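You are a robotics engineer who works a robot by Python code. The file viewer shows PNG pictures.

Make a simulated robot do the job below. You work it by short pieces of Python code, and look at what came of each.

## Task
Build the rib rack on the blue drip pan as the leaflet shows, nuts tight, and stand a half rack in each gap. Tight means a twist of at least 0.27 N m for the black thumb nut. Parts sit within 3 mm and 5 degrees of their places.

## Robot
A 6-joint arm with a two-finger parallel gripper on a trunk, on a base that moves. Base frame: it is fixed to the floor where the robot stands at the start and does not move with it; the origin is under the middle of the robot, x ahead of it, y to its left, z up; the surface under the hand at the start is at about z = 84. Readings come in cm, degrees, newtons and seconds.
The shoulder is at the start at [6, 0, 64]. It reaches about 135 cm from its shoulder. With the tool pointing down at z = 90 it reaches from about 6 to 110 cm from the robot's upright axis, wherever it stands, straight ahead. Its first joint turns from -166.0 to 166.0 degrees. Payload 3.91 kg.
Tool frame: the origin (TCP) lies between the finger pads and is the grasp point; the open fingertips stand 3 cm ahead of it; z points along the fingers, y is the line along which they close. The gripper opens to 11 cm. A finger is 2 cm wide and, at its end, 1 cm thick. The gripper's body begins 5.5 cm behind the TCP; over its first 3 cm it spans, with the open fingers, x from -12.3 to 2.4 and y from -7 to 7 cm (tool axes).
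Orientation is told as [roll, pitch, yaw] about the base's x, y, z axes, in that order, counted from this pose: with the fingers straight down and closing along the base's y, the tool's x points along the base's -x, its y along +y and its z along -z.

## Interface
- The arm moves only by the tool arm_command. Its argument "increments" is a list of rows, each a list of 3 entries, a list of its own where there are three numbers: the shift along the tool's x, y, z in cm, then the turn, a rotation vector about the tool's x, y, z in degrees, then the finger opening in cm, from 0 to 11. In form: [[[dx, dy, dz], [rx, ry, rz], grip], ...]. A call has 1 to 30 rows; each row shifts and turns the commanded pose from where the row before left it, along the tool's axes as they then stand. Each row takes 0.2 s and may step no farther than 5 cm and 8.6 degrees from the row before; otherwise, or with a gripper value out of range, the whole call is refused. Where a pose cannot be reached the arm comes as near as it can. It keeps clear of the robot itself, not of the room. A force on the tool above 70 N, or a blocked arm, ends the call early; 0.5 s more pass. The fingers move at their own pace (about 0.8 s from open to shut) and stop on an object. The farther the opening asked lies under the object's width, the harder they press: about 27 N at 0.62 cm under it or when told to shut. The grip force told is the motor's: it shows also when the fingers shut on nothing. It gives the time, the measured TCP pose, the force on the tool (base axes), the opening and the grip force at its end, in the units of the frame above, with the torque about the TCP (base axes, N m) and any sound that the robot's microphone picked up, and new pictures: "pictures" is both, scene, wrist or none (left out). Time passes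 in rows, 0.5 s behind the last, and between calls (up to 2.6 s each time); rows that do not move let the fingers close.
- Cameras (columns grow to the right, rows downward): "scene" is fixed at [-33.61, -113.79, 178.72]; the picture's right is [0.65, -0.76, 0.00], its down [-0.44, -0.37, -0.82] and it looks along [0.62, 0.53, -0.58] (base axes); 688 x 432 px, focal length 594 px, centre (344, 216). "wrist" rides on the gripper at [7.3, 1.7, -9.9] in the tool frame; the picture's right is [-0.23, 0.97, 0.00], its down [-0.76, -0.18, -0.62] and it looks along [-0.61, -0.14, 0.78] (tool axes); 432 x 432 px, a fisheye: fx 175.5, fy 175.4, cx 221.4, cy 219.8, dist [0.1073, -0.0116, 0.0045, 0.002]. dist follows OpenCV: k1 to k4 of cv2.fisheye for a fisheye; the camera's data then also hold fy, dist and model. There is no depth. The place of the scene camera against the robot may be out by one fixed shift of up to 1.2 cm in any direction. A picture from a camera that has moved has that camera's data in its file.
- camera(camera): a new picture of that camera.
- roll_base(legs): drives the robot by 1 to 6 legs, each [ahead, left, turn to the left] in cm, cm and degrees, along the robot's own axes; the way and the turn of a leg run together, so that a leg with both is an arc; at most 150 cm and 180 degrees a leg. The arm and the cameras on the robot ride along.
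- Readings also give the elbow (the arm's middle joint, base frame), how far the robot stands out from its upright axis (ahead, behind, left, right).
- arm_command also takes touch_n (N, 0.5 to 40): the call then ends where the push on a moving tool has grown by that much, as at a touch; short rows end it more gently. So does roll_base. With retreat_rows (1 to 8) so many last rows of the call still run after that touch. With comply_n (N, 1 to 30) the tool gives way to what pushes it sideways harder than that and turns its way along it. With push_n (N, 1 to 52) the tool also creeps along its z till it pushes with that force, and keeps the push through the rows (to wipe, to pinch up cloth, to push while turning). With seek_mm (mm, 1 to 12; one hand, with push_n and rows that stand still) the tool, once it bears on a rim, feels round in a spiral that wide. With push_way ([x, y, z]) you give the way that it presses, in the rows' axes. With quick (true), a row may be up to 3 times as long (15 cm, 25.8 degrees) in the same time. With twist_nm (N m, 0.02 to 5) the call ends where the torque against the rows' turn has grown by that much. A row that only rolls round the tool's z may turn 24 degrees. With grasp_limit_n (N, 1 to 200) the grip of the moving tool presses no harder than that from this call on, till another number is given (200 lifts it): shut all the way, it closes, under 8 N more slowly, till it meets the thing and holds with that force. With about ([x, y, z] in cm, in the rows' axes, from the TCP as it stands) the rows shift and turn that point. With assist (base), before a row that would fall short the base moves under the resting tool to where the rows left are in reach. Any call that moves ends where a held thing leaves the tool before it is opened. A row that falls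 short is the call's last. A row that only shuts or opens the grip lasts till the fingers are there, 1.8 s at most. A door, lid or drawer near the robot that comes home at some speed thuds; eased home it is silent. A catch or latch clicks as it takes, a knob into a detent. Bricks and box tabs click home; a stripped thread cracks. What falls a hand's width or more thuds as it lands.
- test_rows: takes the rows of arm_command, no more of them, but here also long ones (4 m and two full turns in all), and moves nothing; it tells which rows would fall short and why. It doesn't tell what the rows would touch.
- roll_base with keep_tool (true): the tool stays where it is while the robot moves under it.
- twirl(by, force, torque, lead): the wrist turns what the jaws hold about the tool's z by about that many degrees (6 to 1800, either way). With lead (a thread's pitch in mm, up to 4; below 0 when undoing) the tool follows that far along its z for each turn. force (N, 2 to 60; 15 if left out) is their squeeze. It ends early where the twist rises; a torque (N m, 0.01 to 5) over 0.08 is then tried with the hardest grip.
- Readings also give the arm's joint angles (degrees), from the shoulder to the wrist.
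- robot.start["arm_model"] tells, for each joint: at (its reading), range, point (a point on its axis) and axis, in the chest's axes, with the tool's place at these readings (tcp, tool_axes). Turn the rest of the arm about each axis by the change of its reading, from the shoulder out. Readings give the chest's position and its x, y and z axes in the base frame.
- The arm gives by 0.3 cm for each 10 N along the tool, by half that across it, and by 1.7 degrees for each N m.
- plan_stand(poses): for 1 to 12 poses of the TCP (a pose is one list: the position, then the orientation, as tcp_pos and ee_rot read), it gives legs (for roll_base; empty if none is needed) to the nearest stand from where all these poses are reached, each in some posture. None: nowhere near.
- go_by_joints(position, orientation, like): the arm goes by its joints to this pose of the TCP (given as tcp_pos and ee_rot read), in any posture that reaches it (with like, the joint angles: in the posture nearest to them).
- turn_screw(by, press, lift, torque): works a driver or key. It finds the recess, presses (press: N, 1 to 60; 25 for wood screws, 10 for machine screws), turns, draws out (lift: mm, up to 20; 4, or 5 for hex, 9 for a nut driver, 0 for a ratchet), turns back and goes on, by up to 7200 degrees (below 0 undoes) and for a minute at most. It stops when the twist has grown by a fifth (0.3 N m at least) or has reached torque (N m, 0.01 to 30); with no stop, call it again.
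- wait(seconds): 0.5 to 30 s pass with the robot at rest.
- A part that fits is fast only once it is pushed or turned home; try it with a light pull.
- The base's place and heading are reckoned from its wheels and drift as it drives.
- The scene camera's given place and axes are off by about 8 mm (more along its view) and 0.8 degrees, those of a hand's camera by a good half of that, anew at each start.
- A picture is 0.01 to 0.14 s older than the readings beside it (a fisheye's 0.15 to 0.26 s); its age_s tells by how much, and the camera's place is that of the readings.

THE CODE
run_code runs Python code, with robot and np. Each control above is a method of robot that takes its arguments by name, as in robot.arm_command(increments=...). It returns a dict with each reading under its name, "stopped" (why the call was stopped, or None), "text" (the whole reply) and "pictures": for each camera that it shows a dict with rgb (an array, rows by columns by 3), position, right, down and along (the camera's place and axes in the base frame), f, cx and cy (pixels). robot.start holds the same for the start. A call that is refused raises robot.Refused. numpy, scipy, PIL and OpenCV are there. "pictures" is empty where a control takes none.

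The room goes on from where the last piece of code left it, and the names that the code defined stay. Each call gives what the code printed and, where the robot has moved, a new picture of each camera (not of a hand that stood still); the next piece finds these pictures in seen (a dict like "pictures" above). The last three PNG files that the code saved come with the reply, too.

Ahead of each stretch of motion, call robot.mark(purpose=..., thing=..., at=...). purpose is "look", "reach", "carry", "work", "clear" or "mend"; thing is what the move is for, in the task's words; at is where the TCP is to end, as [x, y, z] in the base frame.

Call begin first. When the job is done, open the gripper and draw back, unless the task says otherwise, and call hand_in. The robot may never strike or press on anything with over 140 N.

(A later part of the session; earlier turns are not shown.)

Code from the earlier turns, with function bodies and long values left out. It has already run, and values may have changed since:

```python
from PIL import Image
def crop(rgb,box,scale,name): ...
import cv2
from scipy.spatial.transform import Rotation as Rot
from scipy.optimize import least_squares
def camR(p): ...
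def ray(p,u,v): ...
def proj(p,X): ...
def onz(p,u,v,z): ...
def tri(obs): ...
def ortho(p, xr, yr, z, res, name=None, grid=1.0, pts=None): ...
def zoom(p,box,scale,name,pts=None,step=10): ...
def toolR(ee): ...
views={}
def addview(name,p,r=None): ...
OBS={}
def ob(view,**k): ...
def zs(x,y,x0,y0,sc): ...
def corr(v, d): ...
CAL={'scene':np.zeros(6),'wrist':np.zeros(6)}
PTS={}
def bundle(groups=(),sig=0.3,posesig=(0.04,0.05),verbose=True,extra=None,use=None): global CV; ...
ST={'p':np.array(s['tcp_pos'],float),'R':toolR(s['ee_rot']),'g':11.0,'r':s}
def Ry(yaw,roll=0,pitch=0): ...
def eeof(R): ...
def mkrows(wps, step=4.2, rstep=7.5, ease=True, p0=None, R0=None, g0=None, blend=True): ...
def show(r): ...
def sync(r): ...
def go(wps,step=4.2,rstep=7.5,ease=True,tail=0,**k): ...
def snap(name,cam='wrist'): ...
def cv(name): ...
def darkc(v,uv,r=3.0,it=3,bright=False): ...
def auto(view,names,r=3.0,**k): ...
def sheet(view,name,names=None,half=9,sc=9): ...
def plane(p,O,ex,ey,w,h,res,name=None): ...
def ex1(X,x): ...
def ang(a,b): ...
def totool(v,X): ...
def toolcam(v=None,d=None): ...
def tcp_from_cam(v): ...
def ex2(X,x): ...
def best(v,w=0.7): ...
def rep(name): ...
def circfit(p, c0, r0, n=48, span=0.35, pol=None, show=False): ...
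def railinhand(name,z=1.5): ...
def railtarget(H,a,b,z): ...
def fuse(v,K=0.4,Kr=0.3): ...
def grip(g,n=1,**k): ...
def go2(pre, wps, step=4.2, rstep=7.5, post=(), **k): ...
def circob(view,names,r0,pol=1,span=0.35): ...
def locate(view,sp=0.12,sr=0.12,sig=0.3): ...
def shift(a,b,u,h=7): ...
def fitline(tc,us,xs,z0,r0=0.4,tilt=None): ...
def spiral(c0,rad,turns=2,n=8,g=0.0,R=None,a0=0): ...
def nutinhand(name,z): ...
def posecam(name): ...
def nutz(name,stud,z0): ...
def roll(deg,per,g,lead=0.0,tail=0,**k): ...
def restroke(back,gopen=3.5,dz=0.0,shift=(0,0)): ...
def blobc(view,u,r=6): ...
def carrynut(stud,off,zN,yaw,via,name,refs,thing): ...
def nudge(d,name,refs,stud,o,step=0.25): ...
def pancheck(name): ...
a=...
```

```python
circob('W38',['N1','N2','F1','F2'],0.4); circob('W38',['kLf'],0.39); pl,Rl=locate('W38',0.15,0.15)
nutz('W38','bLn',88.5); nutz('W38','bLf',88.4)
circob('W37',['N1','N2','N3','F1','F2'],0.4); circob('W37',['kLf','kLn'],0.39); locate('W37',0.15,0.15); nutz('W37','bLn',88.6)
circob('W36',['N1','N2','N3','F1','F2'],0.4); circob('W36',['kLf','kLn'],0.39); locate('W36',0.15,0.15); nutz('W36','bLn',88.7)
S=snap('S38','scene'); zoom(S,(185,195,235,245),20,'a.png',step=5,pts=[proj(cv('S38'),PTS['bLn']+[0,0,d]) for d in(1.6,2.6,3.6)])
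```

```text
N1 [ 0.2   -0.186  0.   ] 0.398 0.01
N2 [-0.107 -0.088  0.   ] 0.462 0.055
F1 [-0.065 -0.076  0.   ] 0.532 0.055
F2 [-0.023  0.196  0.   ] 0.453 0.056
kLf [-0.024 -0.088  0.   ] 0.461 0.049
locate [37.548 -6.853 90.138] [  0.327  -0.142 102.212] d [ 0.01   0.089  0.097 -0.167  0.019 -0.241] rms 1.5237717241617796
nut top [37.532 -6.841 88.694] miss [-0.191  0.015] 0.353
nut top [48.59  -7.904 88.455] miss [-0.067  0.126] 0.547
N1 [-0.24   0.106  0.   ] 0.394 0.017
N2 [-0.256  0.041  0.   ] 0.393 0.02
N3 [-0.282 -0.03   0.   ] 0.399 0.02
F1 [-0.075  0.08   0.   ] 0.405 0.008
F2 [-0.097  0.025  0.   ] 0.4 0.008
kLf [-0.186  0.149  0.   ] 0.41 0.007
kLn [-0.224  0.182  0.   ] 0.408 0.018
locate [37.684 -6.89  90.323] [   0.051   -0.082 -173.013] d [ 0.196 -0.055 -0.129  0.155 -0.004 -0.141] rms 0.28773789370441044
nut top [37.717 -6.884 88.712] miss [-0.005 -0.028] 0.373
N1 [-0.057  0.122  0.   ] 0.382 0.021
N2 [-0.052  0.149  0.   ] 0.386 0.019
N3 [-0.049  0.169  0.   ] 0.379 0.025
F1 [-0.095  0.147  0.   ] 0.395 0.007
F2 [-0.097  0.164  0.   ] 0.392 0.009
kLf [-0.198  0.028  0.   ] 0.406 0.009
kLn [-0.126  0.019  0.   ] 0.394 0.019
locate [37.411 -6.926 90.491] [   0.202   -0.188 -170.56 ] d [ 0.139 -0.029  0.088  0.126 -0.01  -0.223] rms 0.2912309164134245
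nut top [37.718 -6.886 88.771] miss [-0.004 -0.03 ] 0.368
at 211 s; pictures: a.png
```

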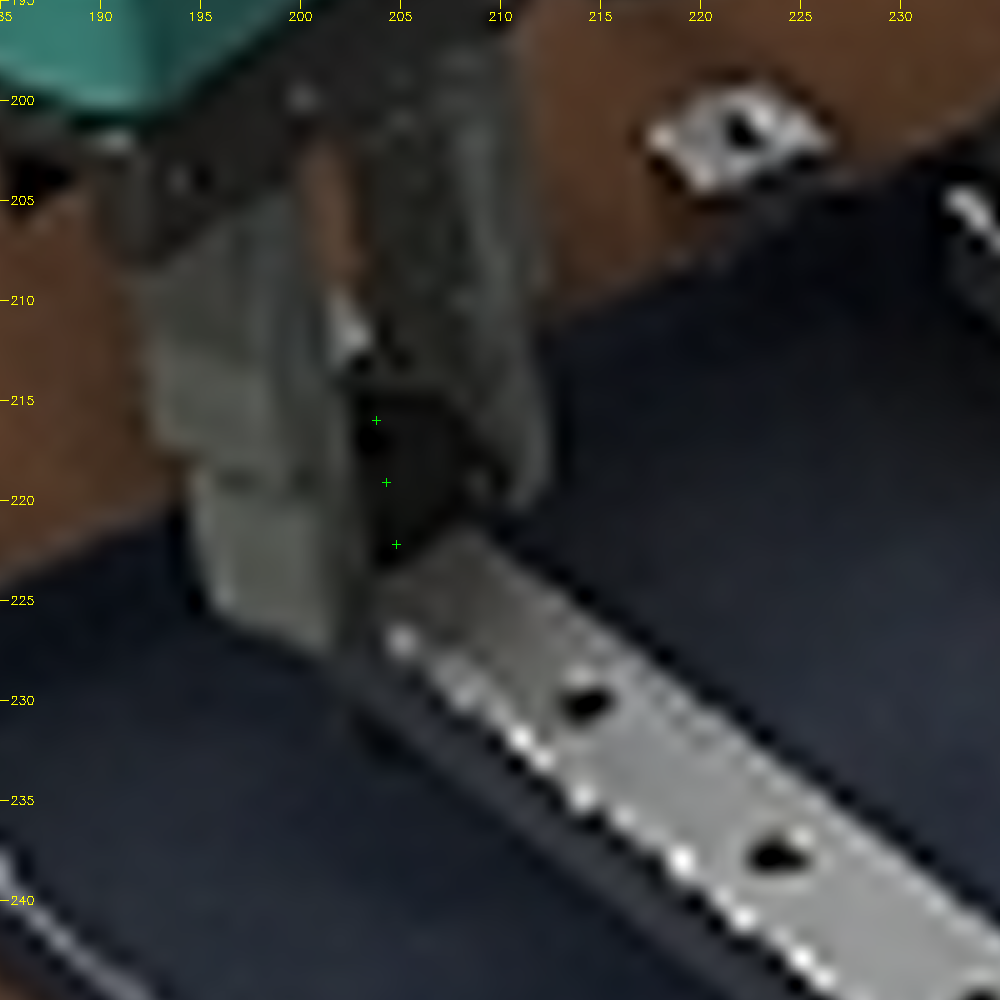

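```python
def circob(view,names,r0,pol=1,span=0.35,search=0.6,quiet=False):
    c=cv(view); g=c['rgb'].astype(np.float32).mean(2)
    for n in names:
        P=PTS[n]; o=np.arange(-search,search+.001,0.05); a=np.linspace(0,2*np.pi,20,endpoint=False)
        DX,DY=np.meshgrid(o,o); sc=0
        def ring(rr):
            X=np.stack([P[0]+DX.ravel()[:,None]+rr*np.cos(a),P[1]+DY.ravel()[:,None]+rr*np.sin(a),np.full((DX.size,20),P[2])],-1)
            uv=proj(c,X).astype(np.float32); return cv2.remap(g,uv[...,0],uv[...,1],cv2.INTER_LINEAR)
        D=(ring(r0*1.35)-ring(r0*0.65))*pol; sc=np.percentile(D,30,axis=1)+0.3*D.mean(1); j=sc.argmax()
        X,rr,e=circfit(c,P+[DX.ravel()[j],DY.ravel()[j],0],r0,pol=pol,span=span)
        ok=e<0.04 and abs(rr-r0)<0.07
        if ok: OBS[(view,n)]=proj(c,X)
        else: OBS.pop((view,n),None)
        if not quiet: print(n,X-P,round(rr,3),round(e,3),'' if ok else 'REJECTED')
circob('W38',['N1','N2','F1','F2','kLf'],0.4); pl,Rl=locate('W38',0.2,0.2)
nutz('W38','bLn',88.5)
pancheck('S38')
a=[cv2.resize(views[n]['rgb'][190:315,170:350],None,fx=5,fy=5,interpolation=cv2.INTER_CUBIC) for n in('S28','S38')]
Image.fromarray(np.dstack([a[0][...,1],a[1][...,1],a[1][...,1]])).save('a.png')
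```

```text
N1 [ 0.202 -0.183  0.   ] 0.397 0.011 
N2 [ 0.538 -0.174  0.   ] 0.405 0.008 
F1 [0.2   0.873 0.   ] 0.385 0.014 
F2 [0.553 0.896 0.   ] 0.389 0.01 
kLf [-0.667  0.605  0.   ] 0.378 0.023 
locate [37.777 -6.845 90.12 ] [ 0.287 -0.313 97.26 ] d [ 0.239  0.097  0.078  0.009  0.017 -5.193] rms 0.409975098979888
nut top [37.759 -6.862 88.724] miss [ 0.037 -0.006] 0.35
pan px [[0.07, 0.04], [0.17, 0.15], [0.02, 0.27], [-0.01, -0.05], [4.97, -2.14], [3.04, -1.58]]
at 211 s; pictures: a.png
```

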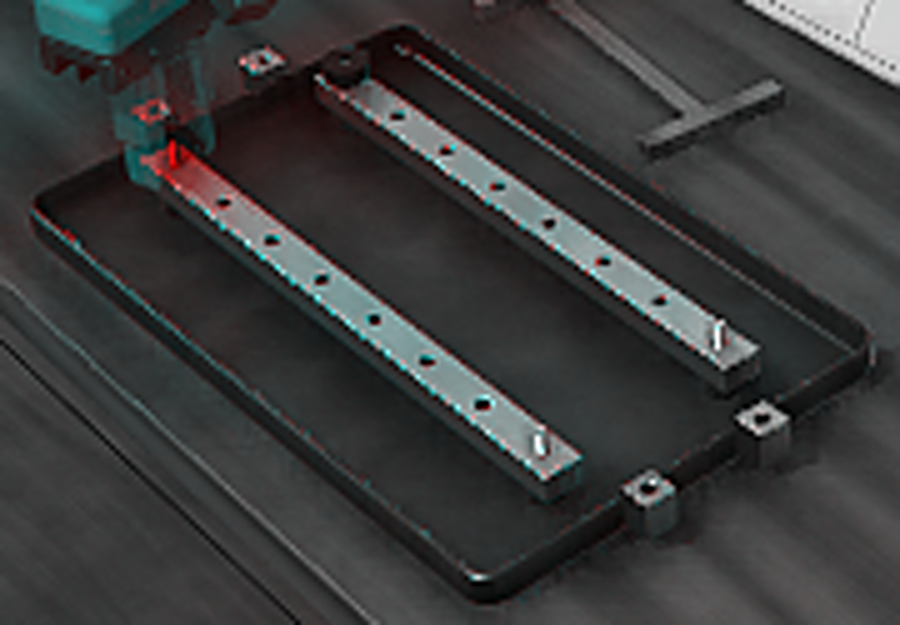

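```python
r=restroke(46,dz=-0.3)
r=roll(322,14,0.0,lead=0.12,twist_nm=0.2,tail=1)
v=rep('W39')
circob('W39',['N1','N2','N3','F1','F2','kLf','kLn'],0.4,quiet=True); pl,Rl=locate('W39',0.15,0.2); nutz('W39','bLn',88.6)
```

```text
t 213.1 tcp [37.44, -6.86, 90.24] rot [-0.1, -0.5, 149.8] F [-4.3, 2.1, 0.5] T [0.23, 0.16, -0.09] gap 2.21 gf 27.8 stop None
   > joints allow a turn about the tool's z of: [330.0, -10.0]
   j7 -162.2
t 220.7 tcp [37.47, -6.74, 90.27] rot [-0.2, -0.5, -172.2] F [-1.6, 7.8, 0.0] T [0.15, -0.02, 0.16] gap 2.12 gf 27.0 stop None
   > joints allow a turn about the tool's z of: [10.0, -330.0]
   j7 160.1
W39 cam in tool [ 7.329  1.617 -9.87 ] rel cmd [ 7.384  1.265 -9.836]
   best [37.479 -6.675 90.227] [  -0.183   -0.412 -172.278]  minus cmd [-0.02   0.235 -0.056]
locate [36.611 -6.934 90.223] [  -0.248   -0.764 -171.52 ] d [-0.868 -0.258 -0.004  0.015  0.358  0.757] rms 0.3682220257634686
nut top [37.76  -6.687 88.459] miss [0.038 0.169] 0.302
at 221 s; pictures: scene, wrist
```

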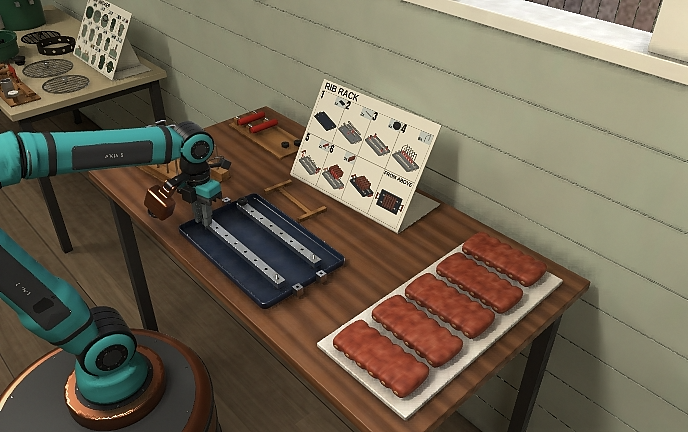

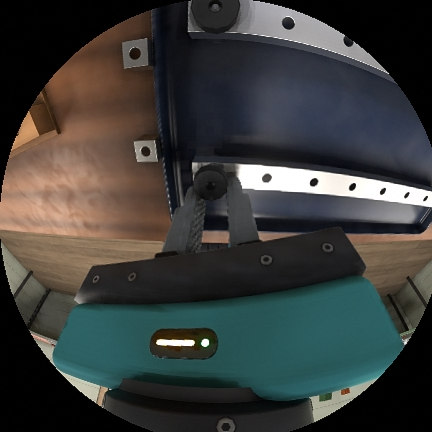

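```python
v=rep('W40')
zoom(np.clip(v['rgb'].astype(float)*2.2,0,255).astype(np.uint8),(160,140,280,250),8,'a.png')
pancheck('S40')
a=[cv2.resize(views[n]['rgb'][190:315,170:350],None,fx=5,fy=5,interpolation=cv2.INTER_CUBIC) for n in('S28','S40')]
Image.fromarray(np.dstack([a[0][...,1],a[1][...,1],a[1][...,1]])).save('b.png')
zoom(views['S40'],(185,195,235,245),20,'c.png',step=5)
```

```text
W40 cam in tool [ 7.329  1.617 -9.87 ] rel cmd [ 7.384  1.265 -9.836]
   best [37.479 -6.675 90.227] [  -0.183   -0.412 -172.278]  minus cmd [-0.02   0.235 -0.056]
pan px [[-1.26, -0.36], [-1.97, -0.83], [-2.26, -1.7], [-0.25, -0.17], [8.78, -3.66], [6.92, -3.98]]
at 221 s; pictures: a.png, b.png, c.png
```

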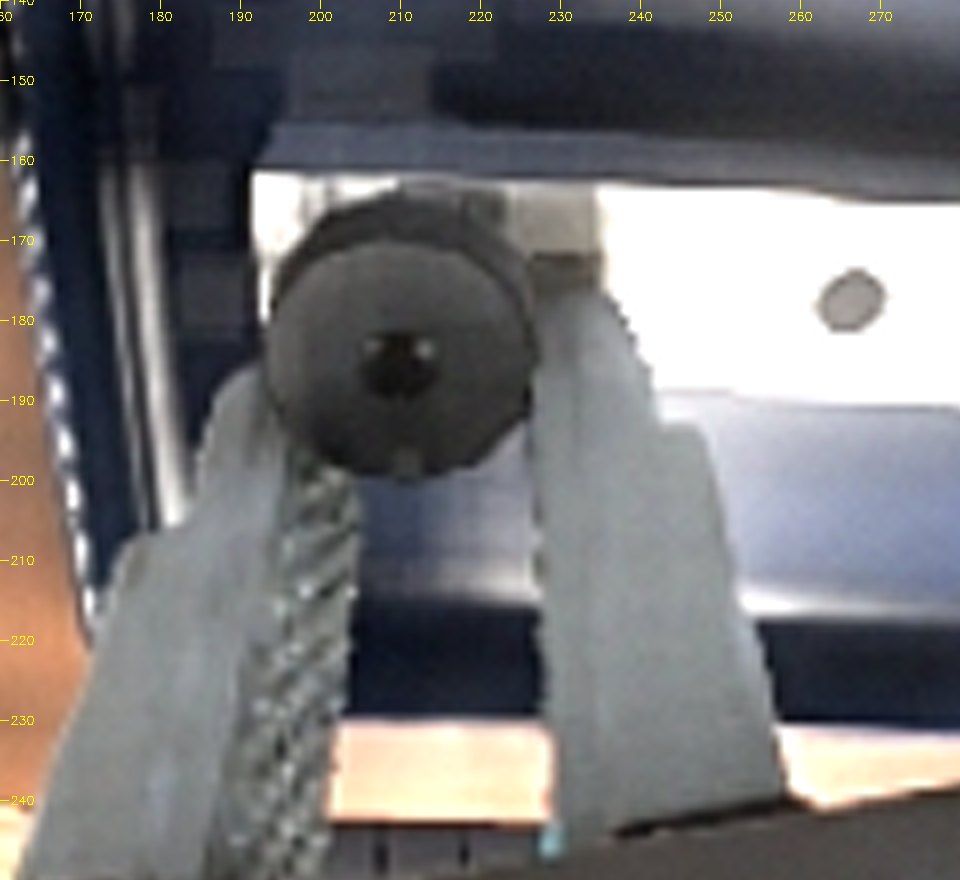

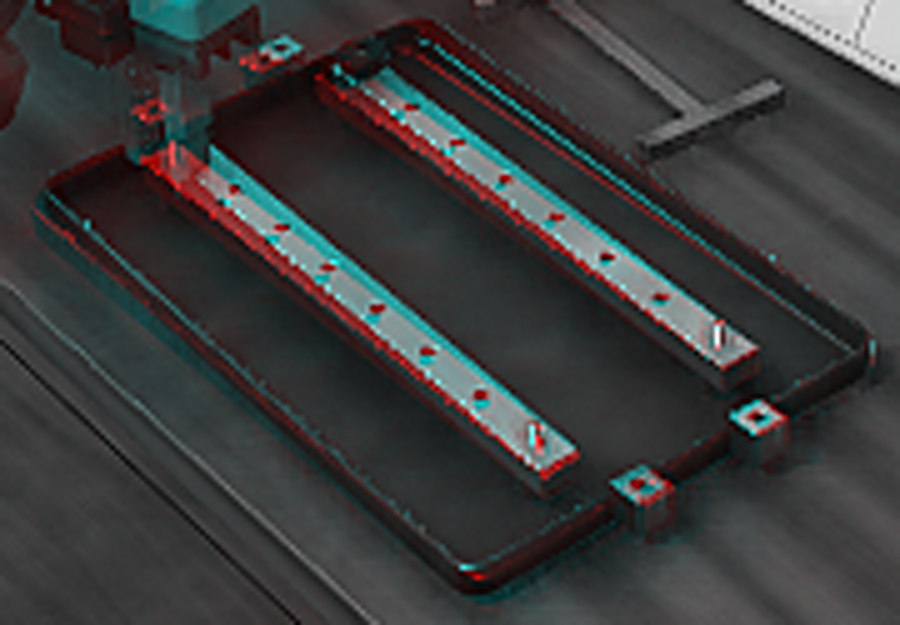

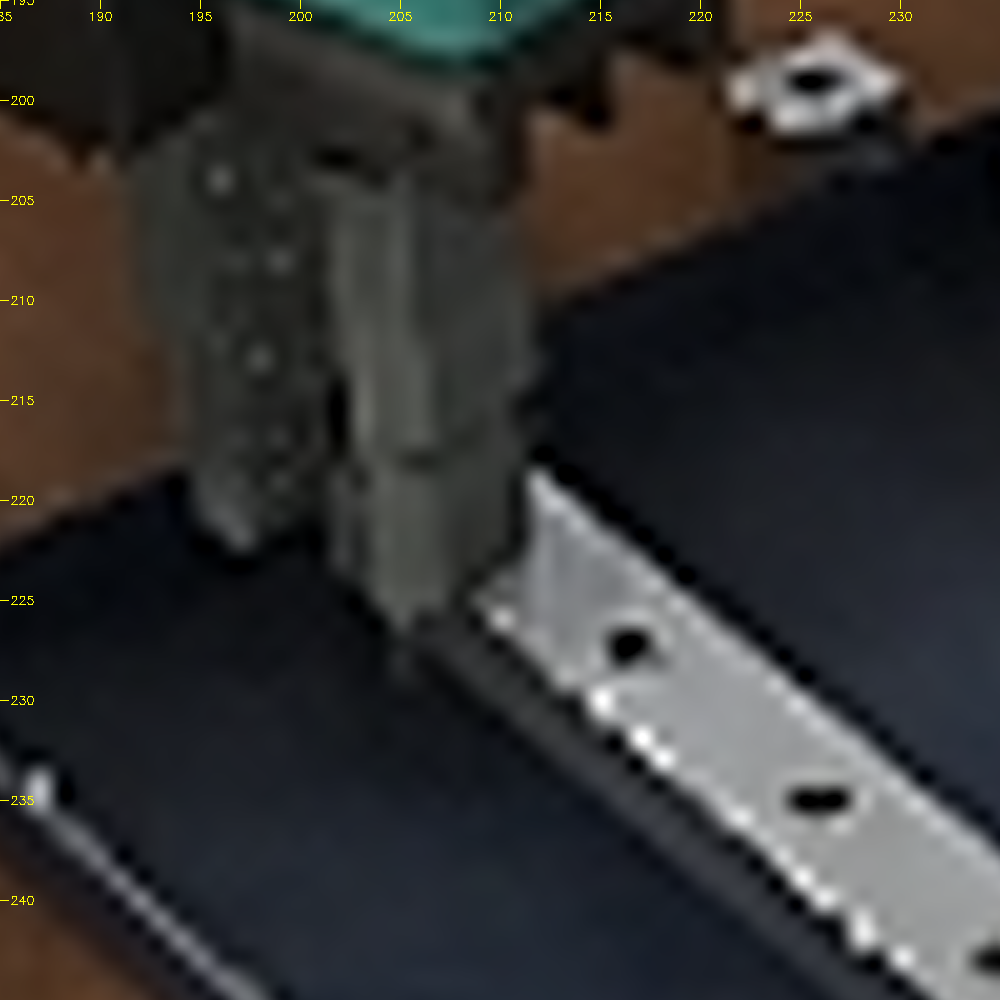

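```python
PAN=[k for k in PTS if (k[0] in 'bkFN' or k[:2] in('tL','tR'))]
PAN0={k:PTS[k].copy() for k in PAN}; PC=np.mean([PAN0[k] for k in('bLf','bLn','bRf','bRn')],0)
PANX=np.zeros(3)
def panpts(x,names):
    R=Rot.from_euler('z',x[2],degrees=True).as_matrix(); return np.array([R@(PAN0[k]-PC)+PC+[x[0],x[1],0] for k in names])
def setpan(x):
    global PANX; PANX=np.array(x,float)
    for k,X in zip(PAN,panpts(x,PAN)): PTS[k]=X
def fitpan(vs,verbose=True):
    wv=[n for n in vs if views[n]['kind']=='wrist']
    def f(x):
        r=[]
        for n in vs:
            ns=[k for a,k in OBS if a==n and k in PAN0]; X=panpts(x[:3],ns); U=np.array([OBS[(n,k)] for k in ns])
            if n in wv:
                d=x[3+6*wv.index(n):9+6*wv.index(n)]; r+=[(proj(corr(views[n],CAL['wrist']+d),X)-U).ravel()/0.35,d[:3]/0.1,d[3:]/0.15]
            else: r.append((proj(cv(n),X)-U).ravel()/0.3)
        return np.concatenate(r)
    so=least_squares(f,np.concatenate([PANX,np.zeros(6*len(wv))]),loss='soft_l1',f_scale=2); setpan(so.x[:3])
    print('pan',so.x[:3],'rms',np.sqrt(np.mean(so.fun**2)),so.x[3:])
def sceneob(name,names):
    c=cv(name)
    for k in names: OBS[(name,k)]=darkc(c,proj(c,PTS[k]),2.2)
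setpan([0.45,0.3,-2.0])
circob('W40',['N1','N2','N3','F1','F2','kLf','kLn'],0.4); fitpan(['W40'])
sceneob('S40',['kRf','kRn','kLf']+['F%d'%i for i in range(1,7)]+['N%d'%i for i in range(1,7)]); fitpan(['W40','S40'])
pl,Rl=locate('W40',0.15,0.15); nutz('W40','bLn',88.55); print(PTS['bLn'],Rl.T@(PTS['bLn']-pl))
```

```text
N1 [ 0.177 -0.099  0.   ] 0.397 0.018 
N2 [ 0.165 -0.127  0.   ] 0.398 0.016 
N3 [ 0.142 -0.13   0.   ] 0.394 0.02 
F1 [0.168 0.008 0.   ] 0.401 0.009 
F2 [ 0.153 -0.017  0.   ] 0.402 0.012 
kLf [ 0.08  -0.023  0.   ] 0.396 0.008 
kLn [0.097 0.002 0.   ] 0.397 0.016 
pan [ 0.69   0.256 -1.647] rms 0.761823427587615 [ 0.    -0.007  0.008 -0.105  0.03   0.024]
pan [ 0.616  0.3   -1.854] rms 0.7062037751847824 [-0.028  0.014  0.024 -0.101  0.148 -0.095]
locate [37.499 -6.579 90.176] [  -0.201   -0.229 -172.524] d [ 0.02   0.096 -0.05   0.042 -0.178 -0.246] rms 0.3154228491611905
nut top [38.857 -6.398 88.759] miss [0.01  0.041] 0.305
[38.847 -6.439 85.313] [1.374 0.054 4.858]
at 221 s; pictures: none, as the robot has not moved
```

```python
robot.mark(purpose='mend',thing='second black thumb nut',at=[38.8,-6.45,90.45])
ST['p'],ST['R']=pl.copy(),Rl.copy()
tgt=pl+Rl@[1.28,0.15,0]; tgt[2]=90.5
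rows,p,R,g=mkrows([(tgt,Ry(-172.5),3.8)],step=0.8,ease=False)
rows=[[[0,0,0],[0,0,0],3.8]]+rows+[[[0,0,0],[0,0,-322/14],3.8]]*14+[[[0,0,0],[0,0,0],3.8]]*2
r=robot.arm_command(increments=rows); show(r); ST.update(p=p,R=R@Rot.from_euler('z',-322,degrees=True).as_matrix(),g=3.8,r=r)
v=rep('W41'); circob('W41',['N1','N2','N3','F1','F2','kLf','kLn'],0.4); pl,Rl=locate('W41',0.15,0.15); nutz('W41','bLn',88.55); print(Rl.T@(PTS['bLn']-pl))
zoom(np.clip(v['rgb'].astype(float)*2.2,0,255).astype(np.uint8),(160,140,280,250),8,'a.png',pts=[proj(toolcam(v),[0,0,pl[2]-88.58])])
```

```text
t 225.9 tcp [38.76, -6.82, 90.88] rot [-0.3, 0.0, 149.5] F [0.0, 0.4, -0.6] T [0.01, 0.04, 0.03] gap 3.81 gf 0.0 stop None
   > mean force: [-0.11, -0.27, 0.48]
   > joints allow a turn about the tool's z of: [330.0, -10.0]
W41 cam in tool [ 7.443  1.472 -9.748] rel cmd [  7.551   1.76  -10.12 ]
   best [38.912 -6.726 90.762] [ -0.233  -0.034 149.426]  minus cmd [ 0.125 -0.165  0.262]
N1 [0.204 0.034 0.   ] 0.388 0.021 
N2 [0.227 0.033 0.   ] 0.391 0.01 
N3 [0.216 0.041 0.   ] 0.403 0.008 
F1 [0.146 0.213 0.   ] 0.397 0.006 
code20:11: RuntimeWarning: divide by zero encountered in divide
  j=D[:,2:-2].argmax(1)+2; w=D[np.arange(n),j]; w=np.clip(w/np.median(w),0,1)
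code20:11: RuntimeWarning: invalid value encountered in divide
  j=D[:,2:-2].argmax(1)+2; w=D[np.arange(n),j]; w=np.clip(w/np.median(w),0,1)
Traceback (most recent call last):
  File "code73", line 8, in <module>
    v=rep('W41'); circob('W41',['N1','N2','N3','F1','F2','kLf','kLn'],0.4); pl,Rl=locate('W41',0.15,0.15); nutz('W41','bLn',88.55); print(Rl.T@(PTS['bLn']-pl))
                  ~~~~~~^^^^^^^^^^^^^^^^^^^^^^^^^^^^^^^^^^^^^^^^^^^^^^^^^^
  File "code69", line 11, in circob
    X,rr,e=circfit(c,P+[DX.ravel()[j],DY.ravel()[j],0],r0,pol=pol,span=span)
           ~~~~~~~^^^^^^^^^^^^^^^^^^^^^^^^^^^^^^^^^^^^^^^^^^^^^^^^^^^^^^^^^^
  File "code20", line 13, in circfit
    so=least_squares(lambda x:(np.linalg.norm(Q-x[:2],axis=1)-x[2])*w,[c[0],c[1],r],loss='soft_l1',f_scale=0.015)
ValueError: Residuals are not finite in the initial point.
at 226 s; pictures: scene, wrist
```

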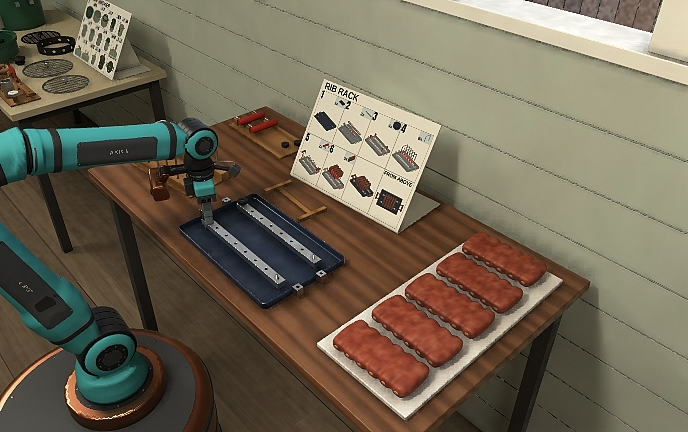

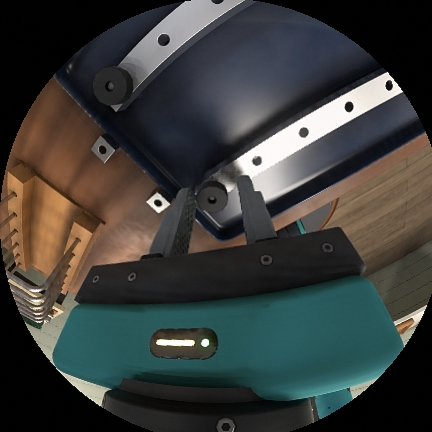

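```python
_circob=circob
def circob(view,names,r0,**k):
    c=cv(view)
    for n in names:
        u=proj(c,PTS[n])
        if np.hypot(*(u-[216,216]))>207 or u[1]>262-(u[0]-100)*0.14: OBS.pop((view,n),None); continue
        try: _circob(view,[n],r0,**k)
        except Exception as e: OBS.pop((view,n),None)
v=rep('W41'); circob('W41',['N1','N2','N3','N4','F1','F2','kLf','kLn'],0.4); pl,Rl=locate('W41',0.15,0.15); nutz('W41','bLn',88.55); print(Rl.T@(PTS['bLn']-pl),PTS['bLn']-pl)
zoom(np.clip(v['rgb'].astype(float)*2.2,0,255).astype(np.uint8),(160,140,280,250),8,'a.png',pts=[proj(toolcam(v),[0,0,pl[2]-88.58])])
```

```text
W41 cam in tool [ 7.443  1.472 -9.748] rel cmd [  7.551   1.76  -10.12 ]
   best [38.912 -6.726 90.762] [ -0.233  -0.034 149.426]  minus cmd [ 0.125 -0.165  0.262]
N1 [0.201 0.031 0.   ] 0.392 0.021 
N2 [0.225 0.033 0.   ] 0.393 0.012 
N3 [0.218 0.045 0.   ] 0.407 0.01 
F1 [0.144 0.213 0.   ] 0.398 0.005 
kLf [0.038 0.097 0.   ] 0.382 0.015 
kLn [0.117 0.079 0.   ] 0.397 0.023 
locate [38.838 -6.763 90.752] [ -0.347  -0.014 148.811] d [-0.074 -0.038 -0.01   0.087 -0.076 -0.614] rms 0.33354856766132995
nut top [38.87 -6.42 88.58] miss [0.023 0.019] 0.365
[-0.159 -0.249  5.441] [ 0.009  0.324 -5.439]
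at 226 s; pictures: a.png
```

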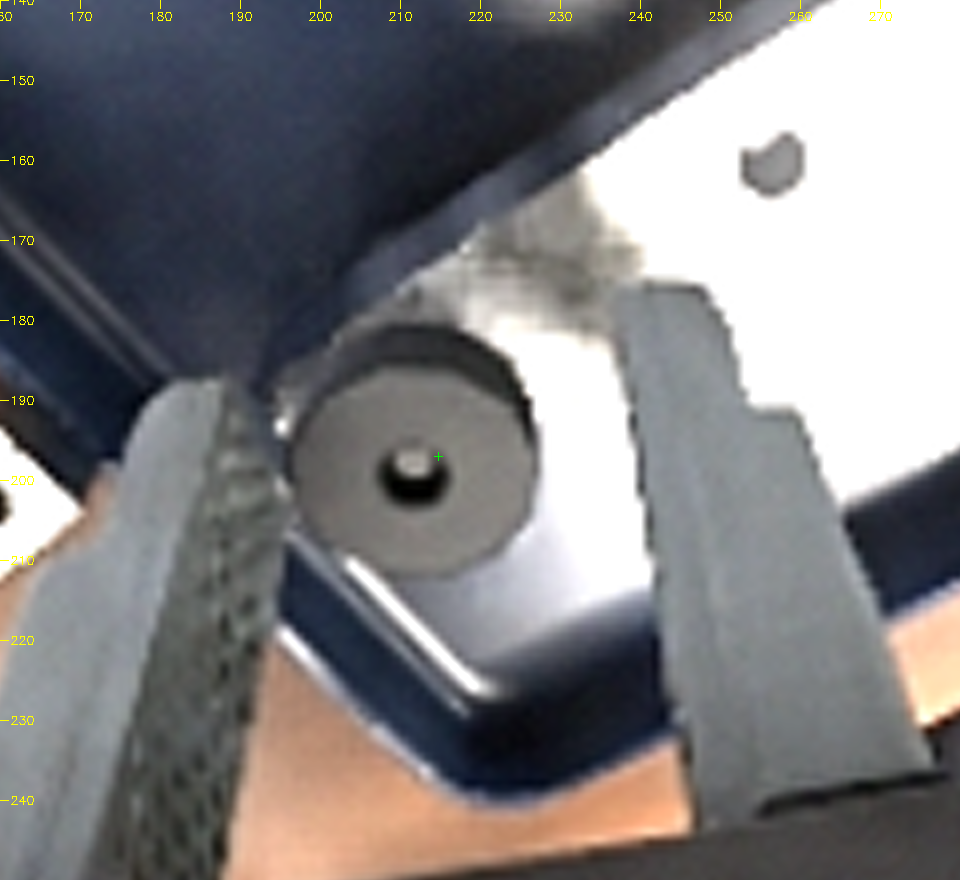

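```python
robot.mark(purpose='work',thing='second black thumb nut',at=[38.86,-6.43,90.35])
ST['p'],ST['R']=pl.copy(),Rl.copy()
r=go([((38.86,-6.45,90.5),Ry(148.8),3.8)],step=0.2,ease=False,tail=2)
v=rep('W42'); circob('W42',['N1','N2','N3','N4','F1','F2','kLf','kLn'],0.4,quiet=True); pl,Rl=locate('W42',0.15,0.3); nutz('W42','bLn',88.55); e=PTS['bLn']-pl; print(Rl.T@e,e)
if np.hypot(*e[:2])<0.13 and pl[2]>90.38:
    r=robot.twirl(by=900,lead=1.25,torque=0.38); show(r); sync(r); ST['g']=r['finger_gap']; print(r['joint angles'])
```

```text
t 227.0 tcp [38.73, -6.52, 90.58] rot [0.5, 0.2, 149.5] F [0.7, -0.9, 0.3] T [0.03, 0.03, 0.06] gap 3.81 gf 0.0 stop None
   > mean force: [-0.18, -0.2, -0.2]
   > joints allow a turn about the tool's z of: [330.0, -10.0]
   err [-0.13 -0.07  0.08] [-0.532  0.085  0.699] joints [11.0, -25.0, 0.0, 128.9, -0.6, 76.1, -160.3]
W42 cam in tool [ 7.485  1.662 -9.78 ] rel cmd [ 7.395  1.612 -9.9  ]
   best [38.849 -6.555 90.48 ] [  0.534   0.219 149.412]  minus cmd [-0.011 -0.105 -0.02 ]
locate [38.784 -6.541 90.386] [  0.243   0.379 148.894] d [-0.065  0.015 -0.093  0.168 -0.286 -0.516] rms 0.2886395821394418
nut top [38.846 -6.44  88.624] miss [-0.001 -0.001] 0.346
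[-0.032 -0.141  5.073] [ 0.063  0.101 -5.074]
t 263.6 tcp [38.6, -6.53, 90.47] rot [-0.4, 0.1, -50.0] F [0.2, -0.2, -0.3] T [0.03, 0.01, 0.0] gap 3.93 gf 0.1 stop the twist at the wrist rose to the torque asked for
   > mean force: [-0.28, 0.51, -0.27]
   > fingers rolled: 547.0
   > strokes: 5
   > stopped: the twist at the wrist rose to the torque asked for
[11.1, -25.0, 0.0, 128.9, -0.3, 76.3, 38.9]
at 264 s; pictures: scene, wrist
```

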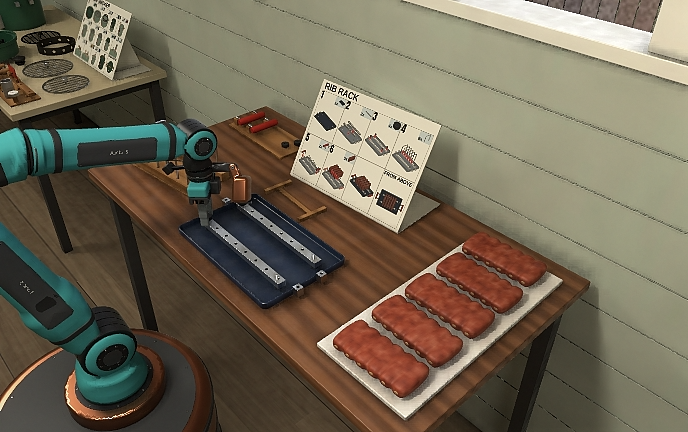

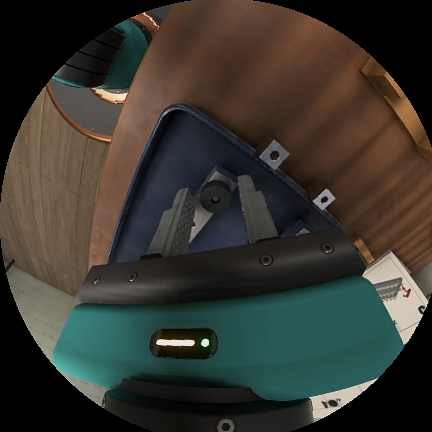

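```python
v=rep('W43'); circob('W43',['N1','kLf','kLn'],0.4); 
pancheck('S43'); sceneob('S43',['kRf','kRn']+['F%d'%i for i in range(2,7)]+['N%d'%i for i in range(2,7)]); fitpan(['W43','S43'])
pl,Rl=locate('W43',0.15,0.2); nutz('W43','bLn',88.42)
ST['p'],ST['R']=best(v); ST['g']=3.8
n=PTS['n2']
robot.mark(purpose='reach',thing='third black thumb nut',at=[n[0],n[1],87.7])
wps=[(ST['p']+[0,0,3.2],Ry(-48),3.7),((43,-4.5,96.5),Ry(-32),3.7),((62,2,98),Ry(35),3.7),((78,7.5,96),Ry(92),3.7),((n[0],n[1]-0.1,91.0),Ry(105),3.7)]
r=go(wps,4.6,8.3,tail=2)
```

```text
W43 cam in tool [ 7.315  1.891 -9.781] rel cmd [ 7.315  1.891 -9.781]
   best [38.714 -6.451 90.378] [ -0.389   0.026 -49.957]  minus cmd [ 0.114  0.079 -0.092]
N1 [ 0.089 -0.105  0.   ] 0.36 0.029 
kLf [-0.048 -0.024  0.   ] 0.379 0.024 
kLn [-0.016 -0.029  0.   ] 0.377 0.015 
pan px [[-1.03, -0.15], [-1.68, -0.75], [-2.04, -1.63], [0.26, 0.11], [14.63, -4.05], [3.38, -2.05]]
pan [ 0.594  0.215 -1.751] rms 0.6254187627866633 [-0.075  0.01  -0.017 -0.027  0.04  -0.142]
locate [38.688 -6.454 90.372] [ -0.223   0.059 -50.106] d [-0.027 -0.003 -0.006  0.132 -0.106 -0.149] rms 0.22831064878929153
nut top [38.749 -6.55  88.312] miss [-0.048 -0.02 ] 0.369
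t 268.4 tcp [83.05, 8.7, 90.85] rot [0.0, 0.0, 105.3] F [0.0, -0.1, -0.4] T [0.0, 0.0, -0.02] gap 3.73 gf 0.1 stop None
   > mean force: [0.54, 0.33, -0.13]
   > joints allow a turn about the tool's z of: [270.0, -70.0]
   err [ 0.071  0.144 -0.15 ] [0.  0.  0.3] joints [-6.5, 17.8, 0.0, 84.6, 0.0, 77.2, -98.8]
at 268 s; pictures: scene, wrist
```

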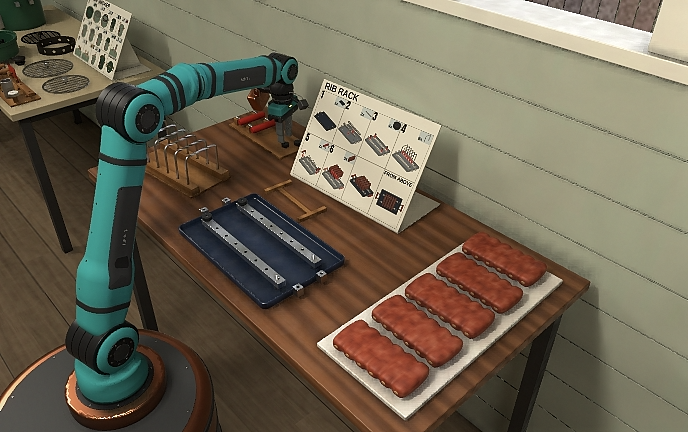

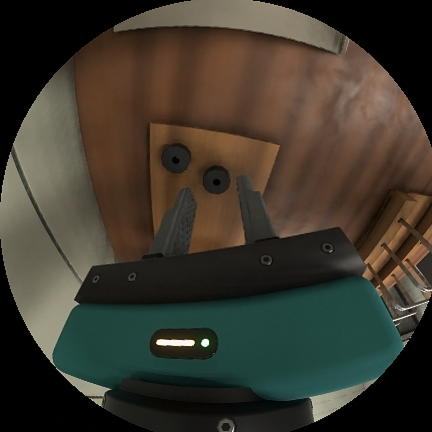

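```python
v=rep('W44'); circob('W44',['n2','n3'],0.34,span=0.45); pl,Rl=locate('W44',0.15,0.15)
ST['p']=0.7*pl+0.3*ST['p']; ST['R']=Rot.from_matrix(np.array([Rl,ST['R']])).mean().as_matrix()
assert ('W44','n2') in OBS
r=go2([],[((n[0],n[1],87.72),Ry(105),3.7)],step=1.5,post=[0.0])
v=rep('W45'); circob('W45',['n3'],0.34,span=0.45); pl,Rl=locate('W45'); zN=pl[2]-85.9; o=nutinhand('W45',zN)
```

```text
W44 cam in tool [ 7.177  1.808 -9.85 ] rel cmd [ 7.066  1.665 -9.7  ]
   best [82.96   8.775 90.799] [ -0.058   0.031 105.283]  minus cmd [-0.019  0.219 -0.201]
n2 [-0.062  0.138  0.   ] 0.335 0.019 
n3 [-0.072  0.194  0.   ] 0.324 0.03 
locate [83.002  8.617 90.83 ] [ -0.048   0.032 105.244] d [ 0.042 -0.158  0.031 -0.004  0.01  -0.039] rms 0.16542251364362343
t 270.1 tcp [82.91, 8.63, 87.78] rot [0.0, 0.0, 105.3] F [0.8, -0.1, 1.3] T [0.01, 0.0, -0.01] gap 2.46 gf 26.7 stop None
   > joints allow a turn about the tool's z of: [270.0, -70.0]
W45 cam in tool [ 7.36   1.671 -9.93 ] rel cmd [ 7.376  1.706 -9.99 ]
   best [82.941  8.607 87.786] [  0.026   0.004 105.218]  minus cmd [-0.038 -0.049  0.066]
n3 [-0.007  0.003  0.   ] 0.338 0.014 
locate [82.965  8.589 87.786] [  0.026   0.004 105.217] d [ 0.023 -0.018 -0.    -0.001 -0.001 -0.   ] rms 0.0094860774806563
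nut in hand [-0.066 -0.019  1.886] 0.345 0.014
at 270 s; pictures: scene, wrist
```

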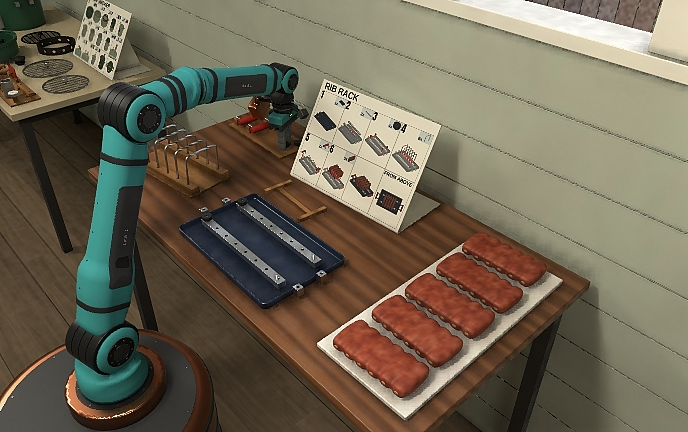

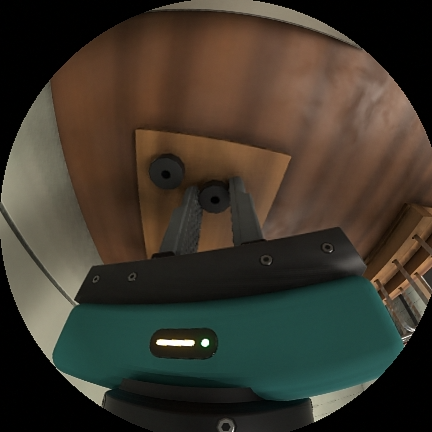

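```python
def carrynut(stud,off,zN,yaw,via,thing,bias=(0,0)):
    t=PTS[stud]; R=Ry(yaw); p=np.array([t[0]+bias[0],t[1]+bias[1],88.22+1.5+zN+0.6])-R@np.array([off[0],off[1],0])
    robot.mark(purpose='carry',thing=thing,at=(p-[0,0,1.4]).tolist())
    rows,p1,R1,g=mkrows(via+[(p+[0,0,1.5],R,0.0)],4.4,8.0)
    rows2,p2,R2,g=mkrows([(p,R,0.0)],0.5,8,False,p0=p1,R0=R1,g0=0.0)
    rows+=rows2+[[[0,0,0],[0,0,0],0.0]]*2
    r=robot.arm_command(increments=rows); show(r); ST.update(p=p2,R=R2,r=r)
    if r['stopped']: sync(r)
def nutcheck(name,refs,stud,zN):
    v=rep(name); o=nutinhand(name,zN); circob(name,refs,0.4)
    pl,Rl=locate(name,0.15,0.2); e=pl+Rl@[o[0],o[1],zN+1.5]-PTS[stud]; print('nut axis - stud',e)
    return pl,Rl,o,e
ST['p']=0.7*pl+0.3*ST['p']
carrynut('tRf',o,zN,82,[((82.8,8.6,91.5),None,0.0),((74,6,95.5),Ry(101),0.0),((61,-12,96),Ry(92),0.0),((48,-34,95.5),Ry(83),0.0)],'third black thumb nut',bias=(0,0.15))
pl,Rl,o,e=nutcheck('W46',['kRf','kRn','N6','N5','F6'],'tRf',zN)
zoom(views['W46'],(100,40,400,270),4,'a.png',step=20,pts=[proj(posecam('W46'),PTS[k]) for k in PAN])
```

```text
t 275.3 tcp [45.65, -37.76, 92.24] rot [0.2, 0.0, 82.2] F [-1.2, 0.6, 0.1] T [0.01, -0.02, -0.02] gap 2.46 gf 26.9 stop None
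   > mean force: [0.14, 0.11, -0.3]
   > joints allow a turn about the tool's z of: [290.0, -40.0]
W46 cam in tool [ 7.303  1.699 -9.914] rel cmd [ 7.098  1.525 -9.954]
   best [ 45.65  -37.756  92.23 ] [ 0.19   0.072 82.233]  minus cmd [0.141 0.197 0.024]
nut in hand [-0.061 -0.021  1.886] 0.347 0.018
kRf [0.053 0.111 0.   ] 0.411 0.012 
kRn [0.026 0.1   0.   ] 0.404 0.013 
N6 [ 0.072 -0.087  0.   ] 0.379 0.027 
N5 [ 0.084 -0.137  0.   ] 0.359 0.029 
F6 [0.008 0.077 0.   ] 0.347 0.034 
locate [ 45.639 -37.915  92.292] [ 0.374 -0.173 82.121] d [-0.011 -0.159  0.062  0.269  0.149 -0.111] rms 0.2759120269536779
nut axis - stud [0.11  0.195 0.682]
at 275 s; pictures: scene, wrist, a.png
```

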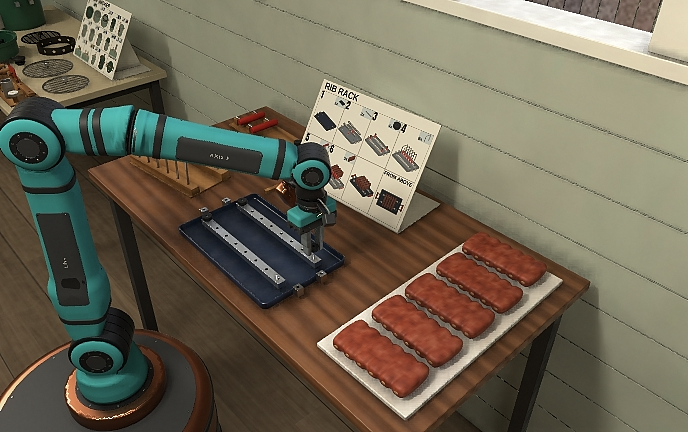

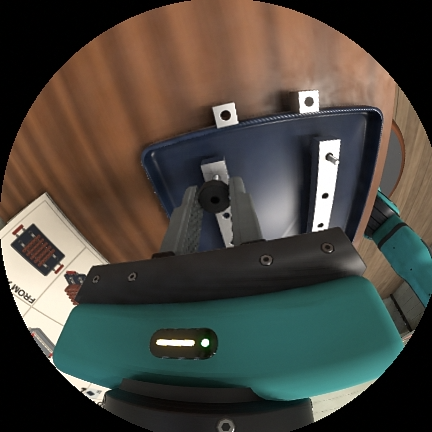

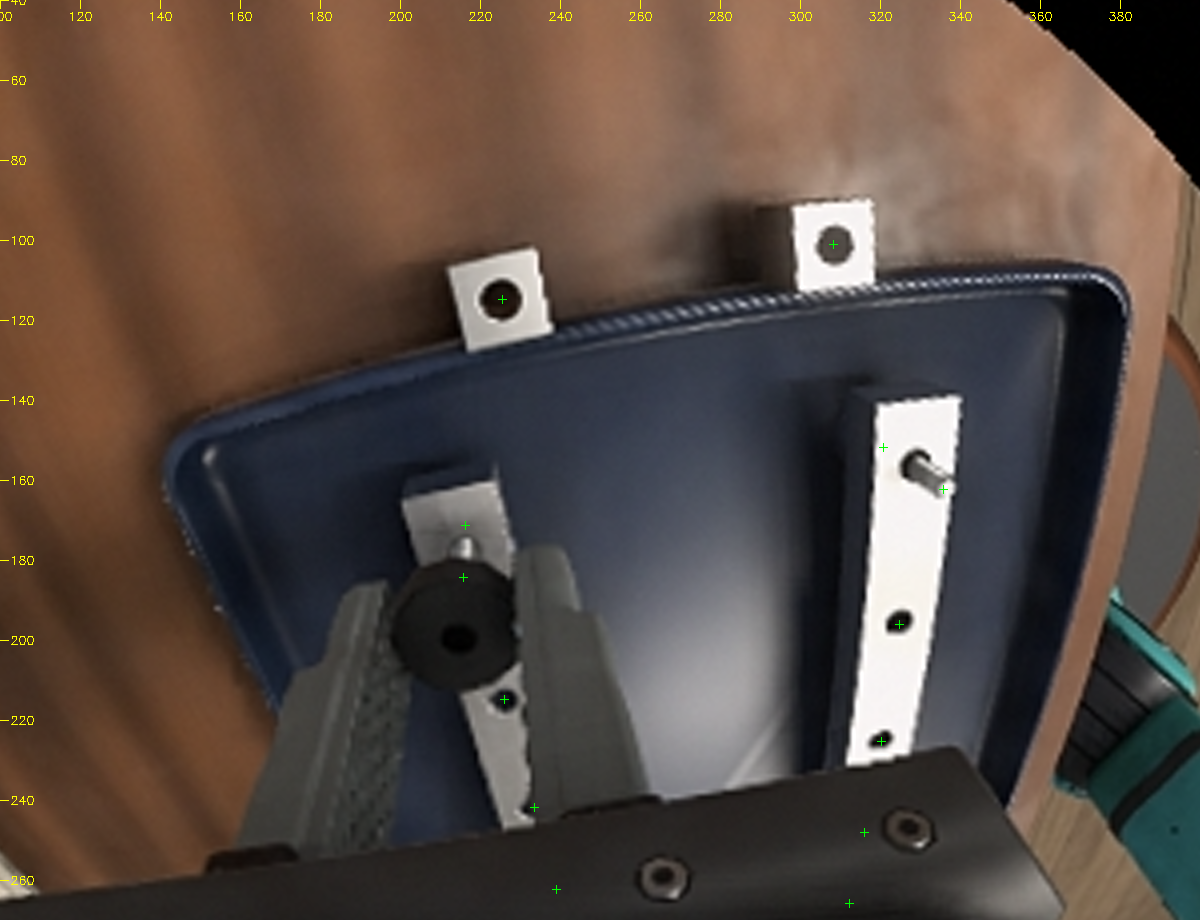

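```python
c=posecam('W46')
def ringpts(c,P,r,n=12): return [proj(c,P+[r*np.cos(a),r*np.sin(a),0]) for a in np.linspace(0,2*np.pi,n,endpoint=False)]
zoom(views['W46'],(200,158,232,190),25,'a.png',step=2,pts=ringpts(c,PTS['bRf']+[0,0,1.6],0.41))
zoom(views['W46'],(314,140,346,172),25,'b.png',step=2,pts=ringpts(c,PTS['bRn']+[0,0,1.6],0.41)+ringpts(c,PTS['tRn'],0.3))
```

```text
at 275 s; pictures: a.png, b.png
```

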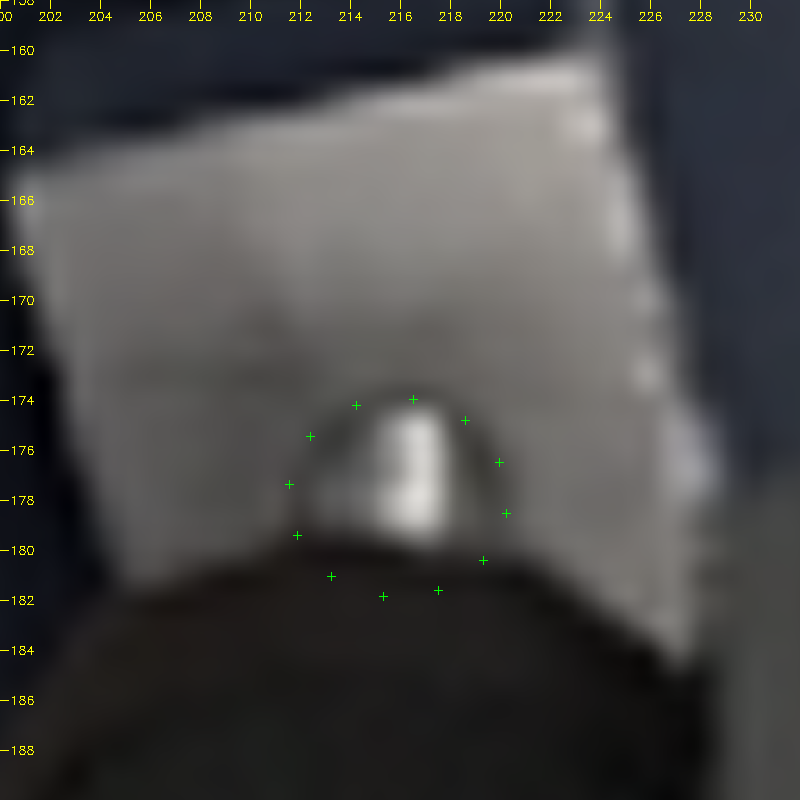

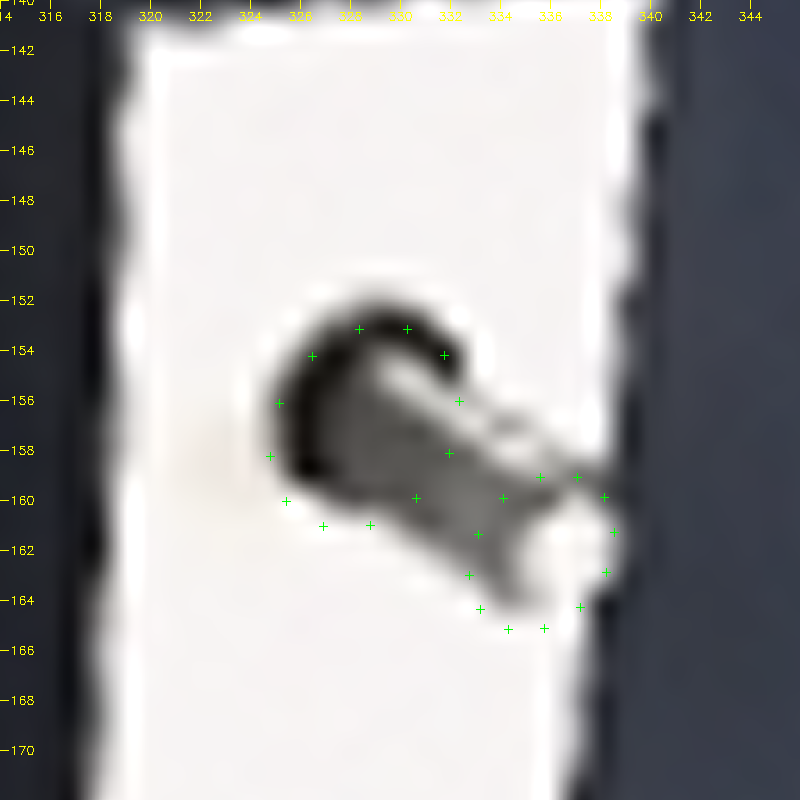

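```python
def nutdown(pl,e,name,refs,stud,zN):
    ST['p']=pl.copy(); q=pl-[e[0],e[1],0]
    r=go([(q-[0,0,0.25],None,0.0),(q-[0,0,1.9],None,0.0)],step=0.14,ease=False,touch_n=4)
    pl,Rl,o,e=nutcheck(name,refs,stud,zN); print('nut top',pl[2]-zN); return pl,Rl,o,e
pl,Rl,o,e=nutdown(pl,e+[0,0.015,0],'W47',['kRf','kRn','N6','N5','F6'],'tRf',zN)
```

```text
t 279.0 tcp [45.49, -38.03, 90.63] rot [0.2, 0.0, 82.2] F [-1.4, -0.1, -0.7] T [-0.02, 0.02, -0.03] gap 2.45 gf 27.0 stop stopped in row 15: the force on the tool changed by as much as was asked; the commanded pose now lies on the row's line, as far along as the tool got
   > joints allow a turn about the tool's z of: [290.0, -40.0]
   > stopped in row 15: the force on the tool changed by as much as was asked; the commanded pose now lies on the row's line, as far along as the tool got
W47 cam in tool [ 7.314  1.778 -9.854] rel cmd [ 7.314  1.778 -9.854]
   best [ 45.438 -38.019  90.584] [ 0.167  0.007 82.223]  minus cmd [-0.052  0.011 -0.046]
nut in hand [-0.082  0.035  1.886] 0.326 0.024
kRf [-0.026  0.045  0.   ] 0.411 0.012 
kRn [-0.068  0.027  0.   ] 0.406 0.009 
N6 [-0.017 -0.146  0.   ] 0.382 0.022 
F6 [-0.058  0.027  0.   ] 0.368 0.019 
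locate [ 45.478 -38.072  90.583] [ 0.28  -0.199 82.117] d [ 0.04  -0.053 -0.001  0.219  0.083 -0.106] rms 0.33652878320518353
nut axis - stud [-0.097  0.068 -1.027]
nut top 88.69701099140138
at 279 s; pictures: scene, wrist
```

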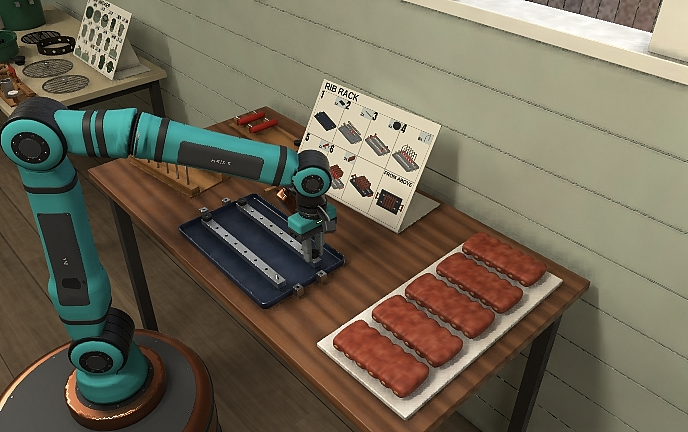

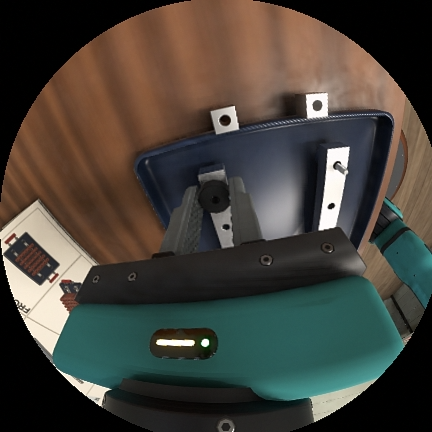

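```python
robot.mark(purpose='work',thing='third black thumb nut',at=[45.5,-38.05,90.35])
r=robot.twirl(by=1800,lead=1.0,torque=0.38); show(r); sync(r); ST['g']=r['finger_gap']; print(r['joint angles'])
pancheck('S48')
```

```text
t 338.4 tcp [45.58, -38.06, 90.37] rot [0.8, -0.1, 173.2] F [1.2, 0.8, 0.1] T [0.01, 0.01, -0.03] gap 3.87 gf 0.0 stop None
   > mean force: [0.33, -0.44, -0.4]
   > fingers rolled: 1170.0
   > strokes: 7
[43.7, -3.5, 0.0, 111.4, -0.8, 71.7, 143.4]
pan px [[-1.07, -0.17], [-1.97, -0.83], [-2.07, -1.68], [35.43, -15.5], [19.14, -4.22], [3.05, -2.22]]
at 338 s; pictures: scene, wrist
```

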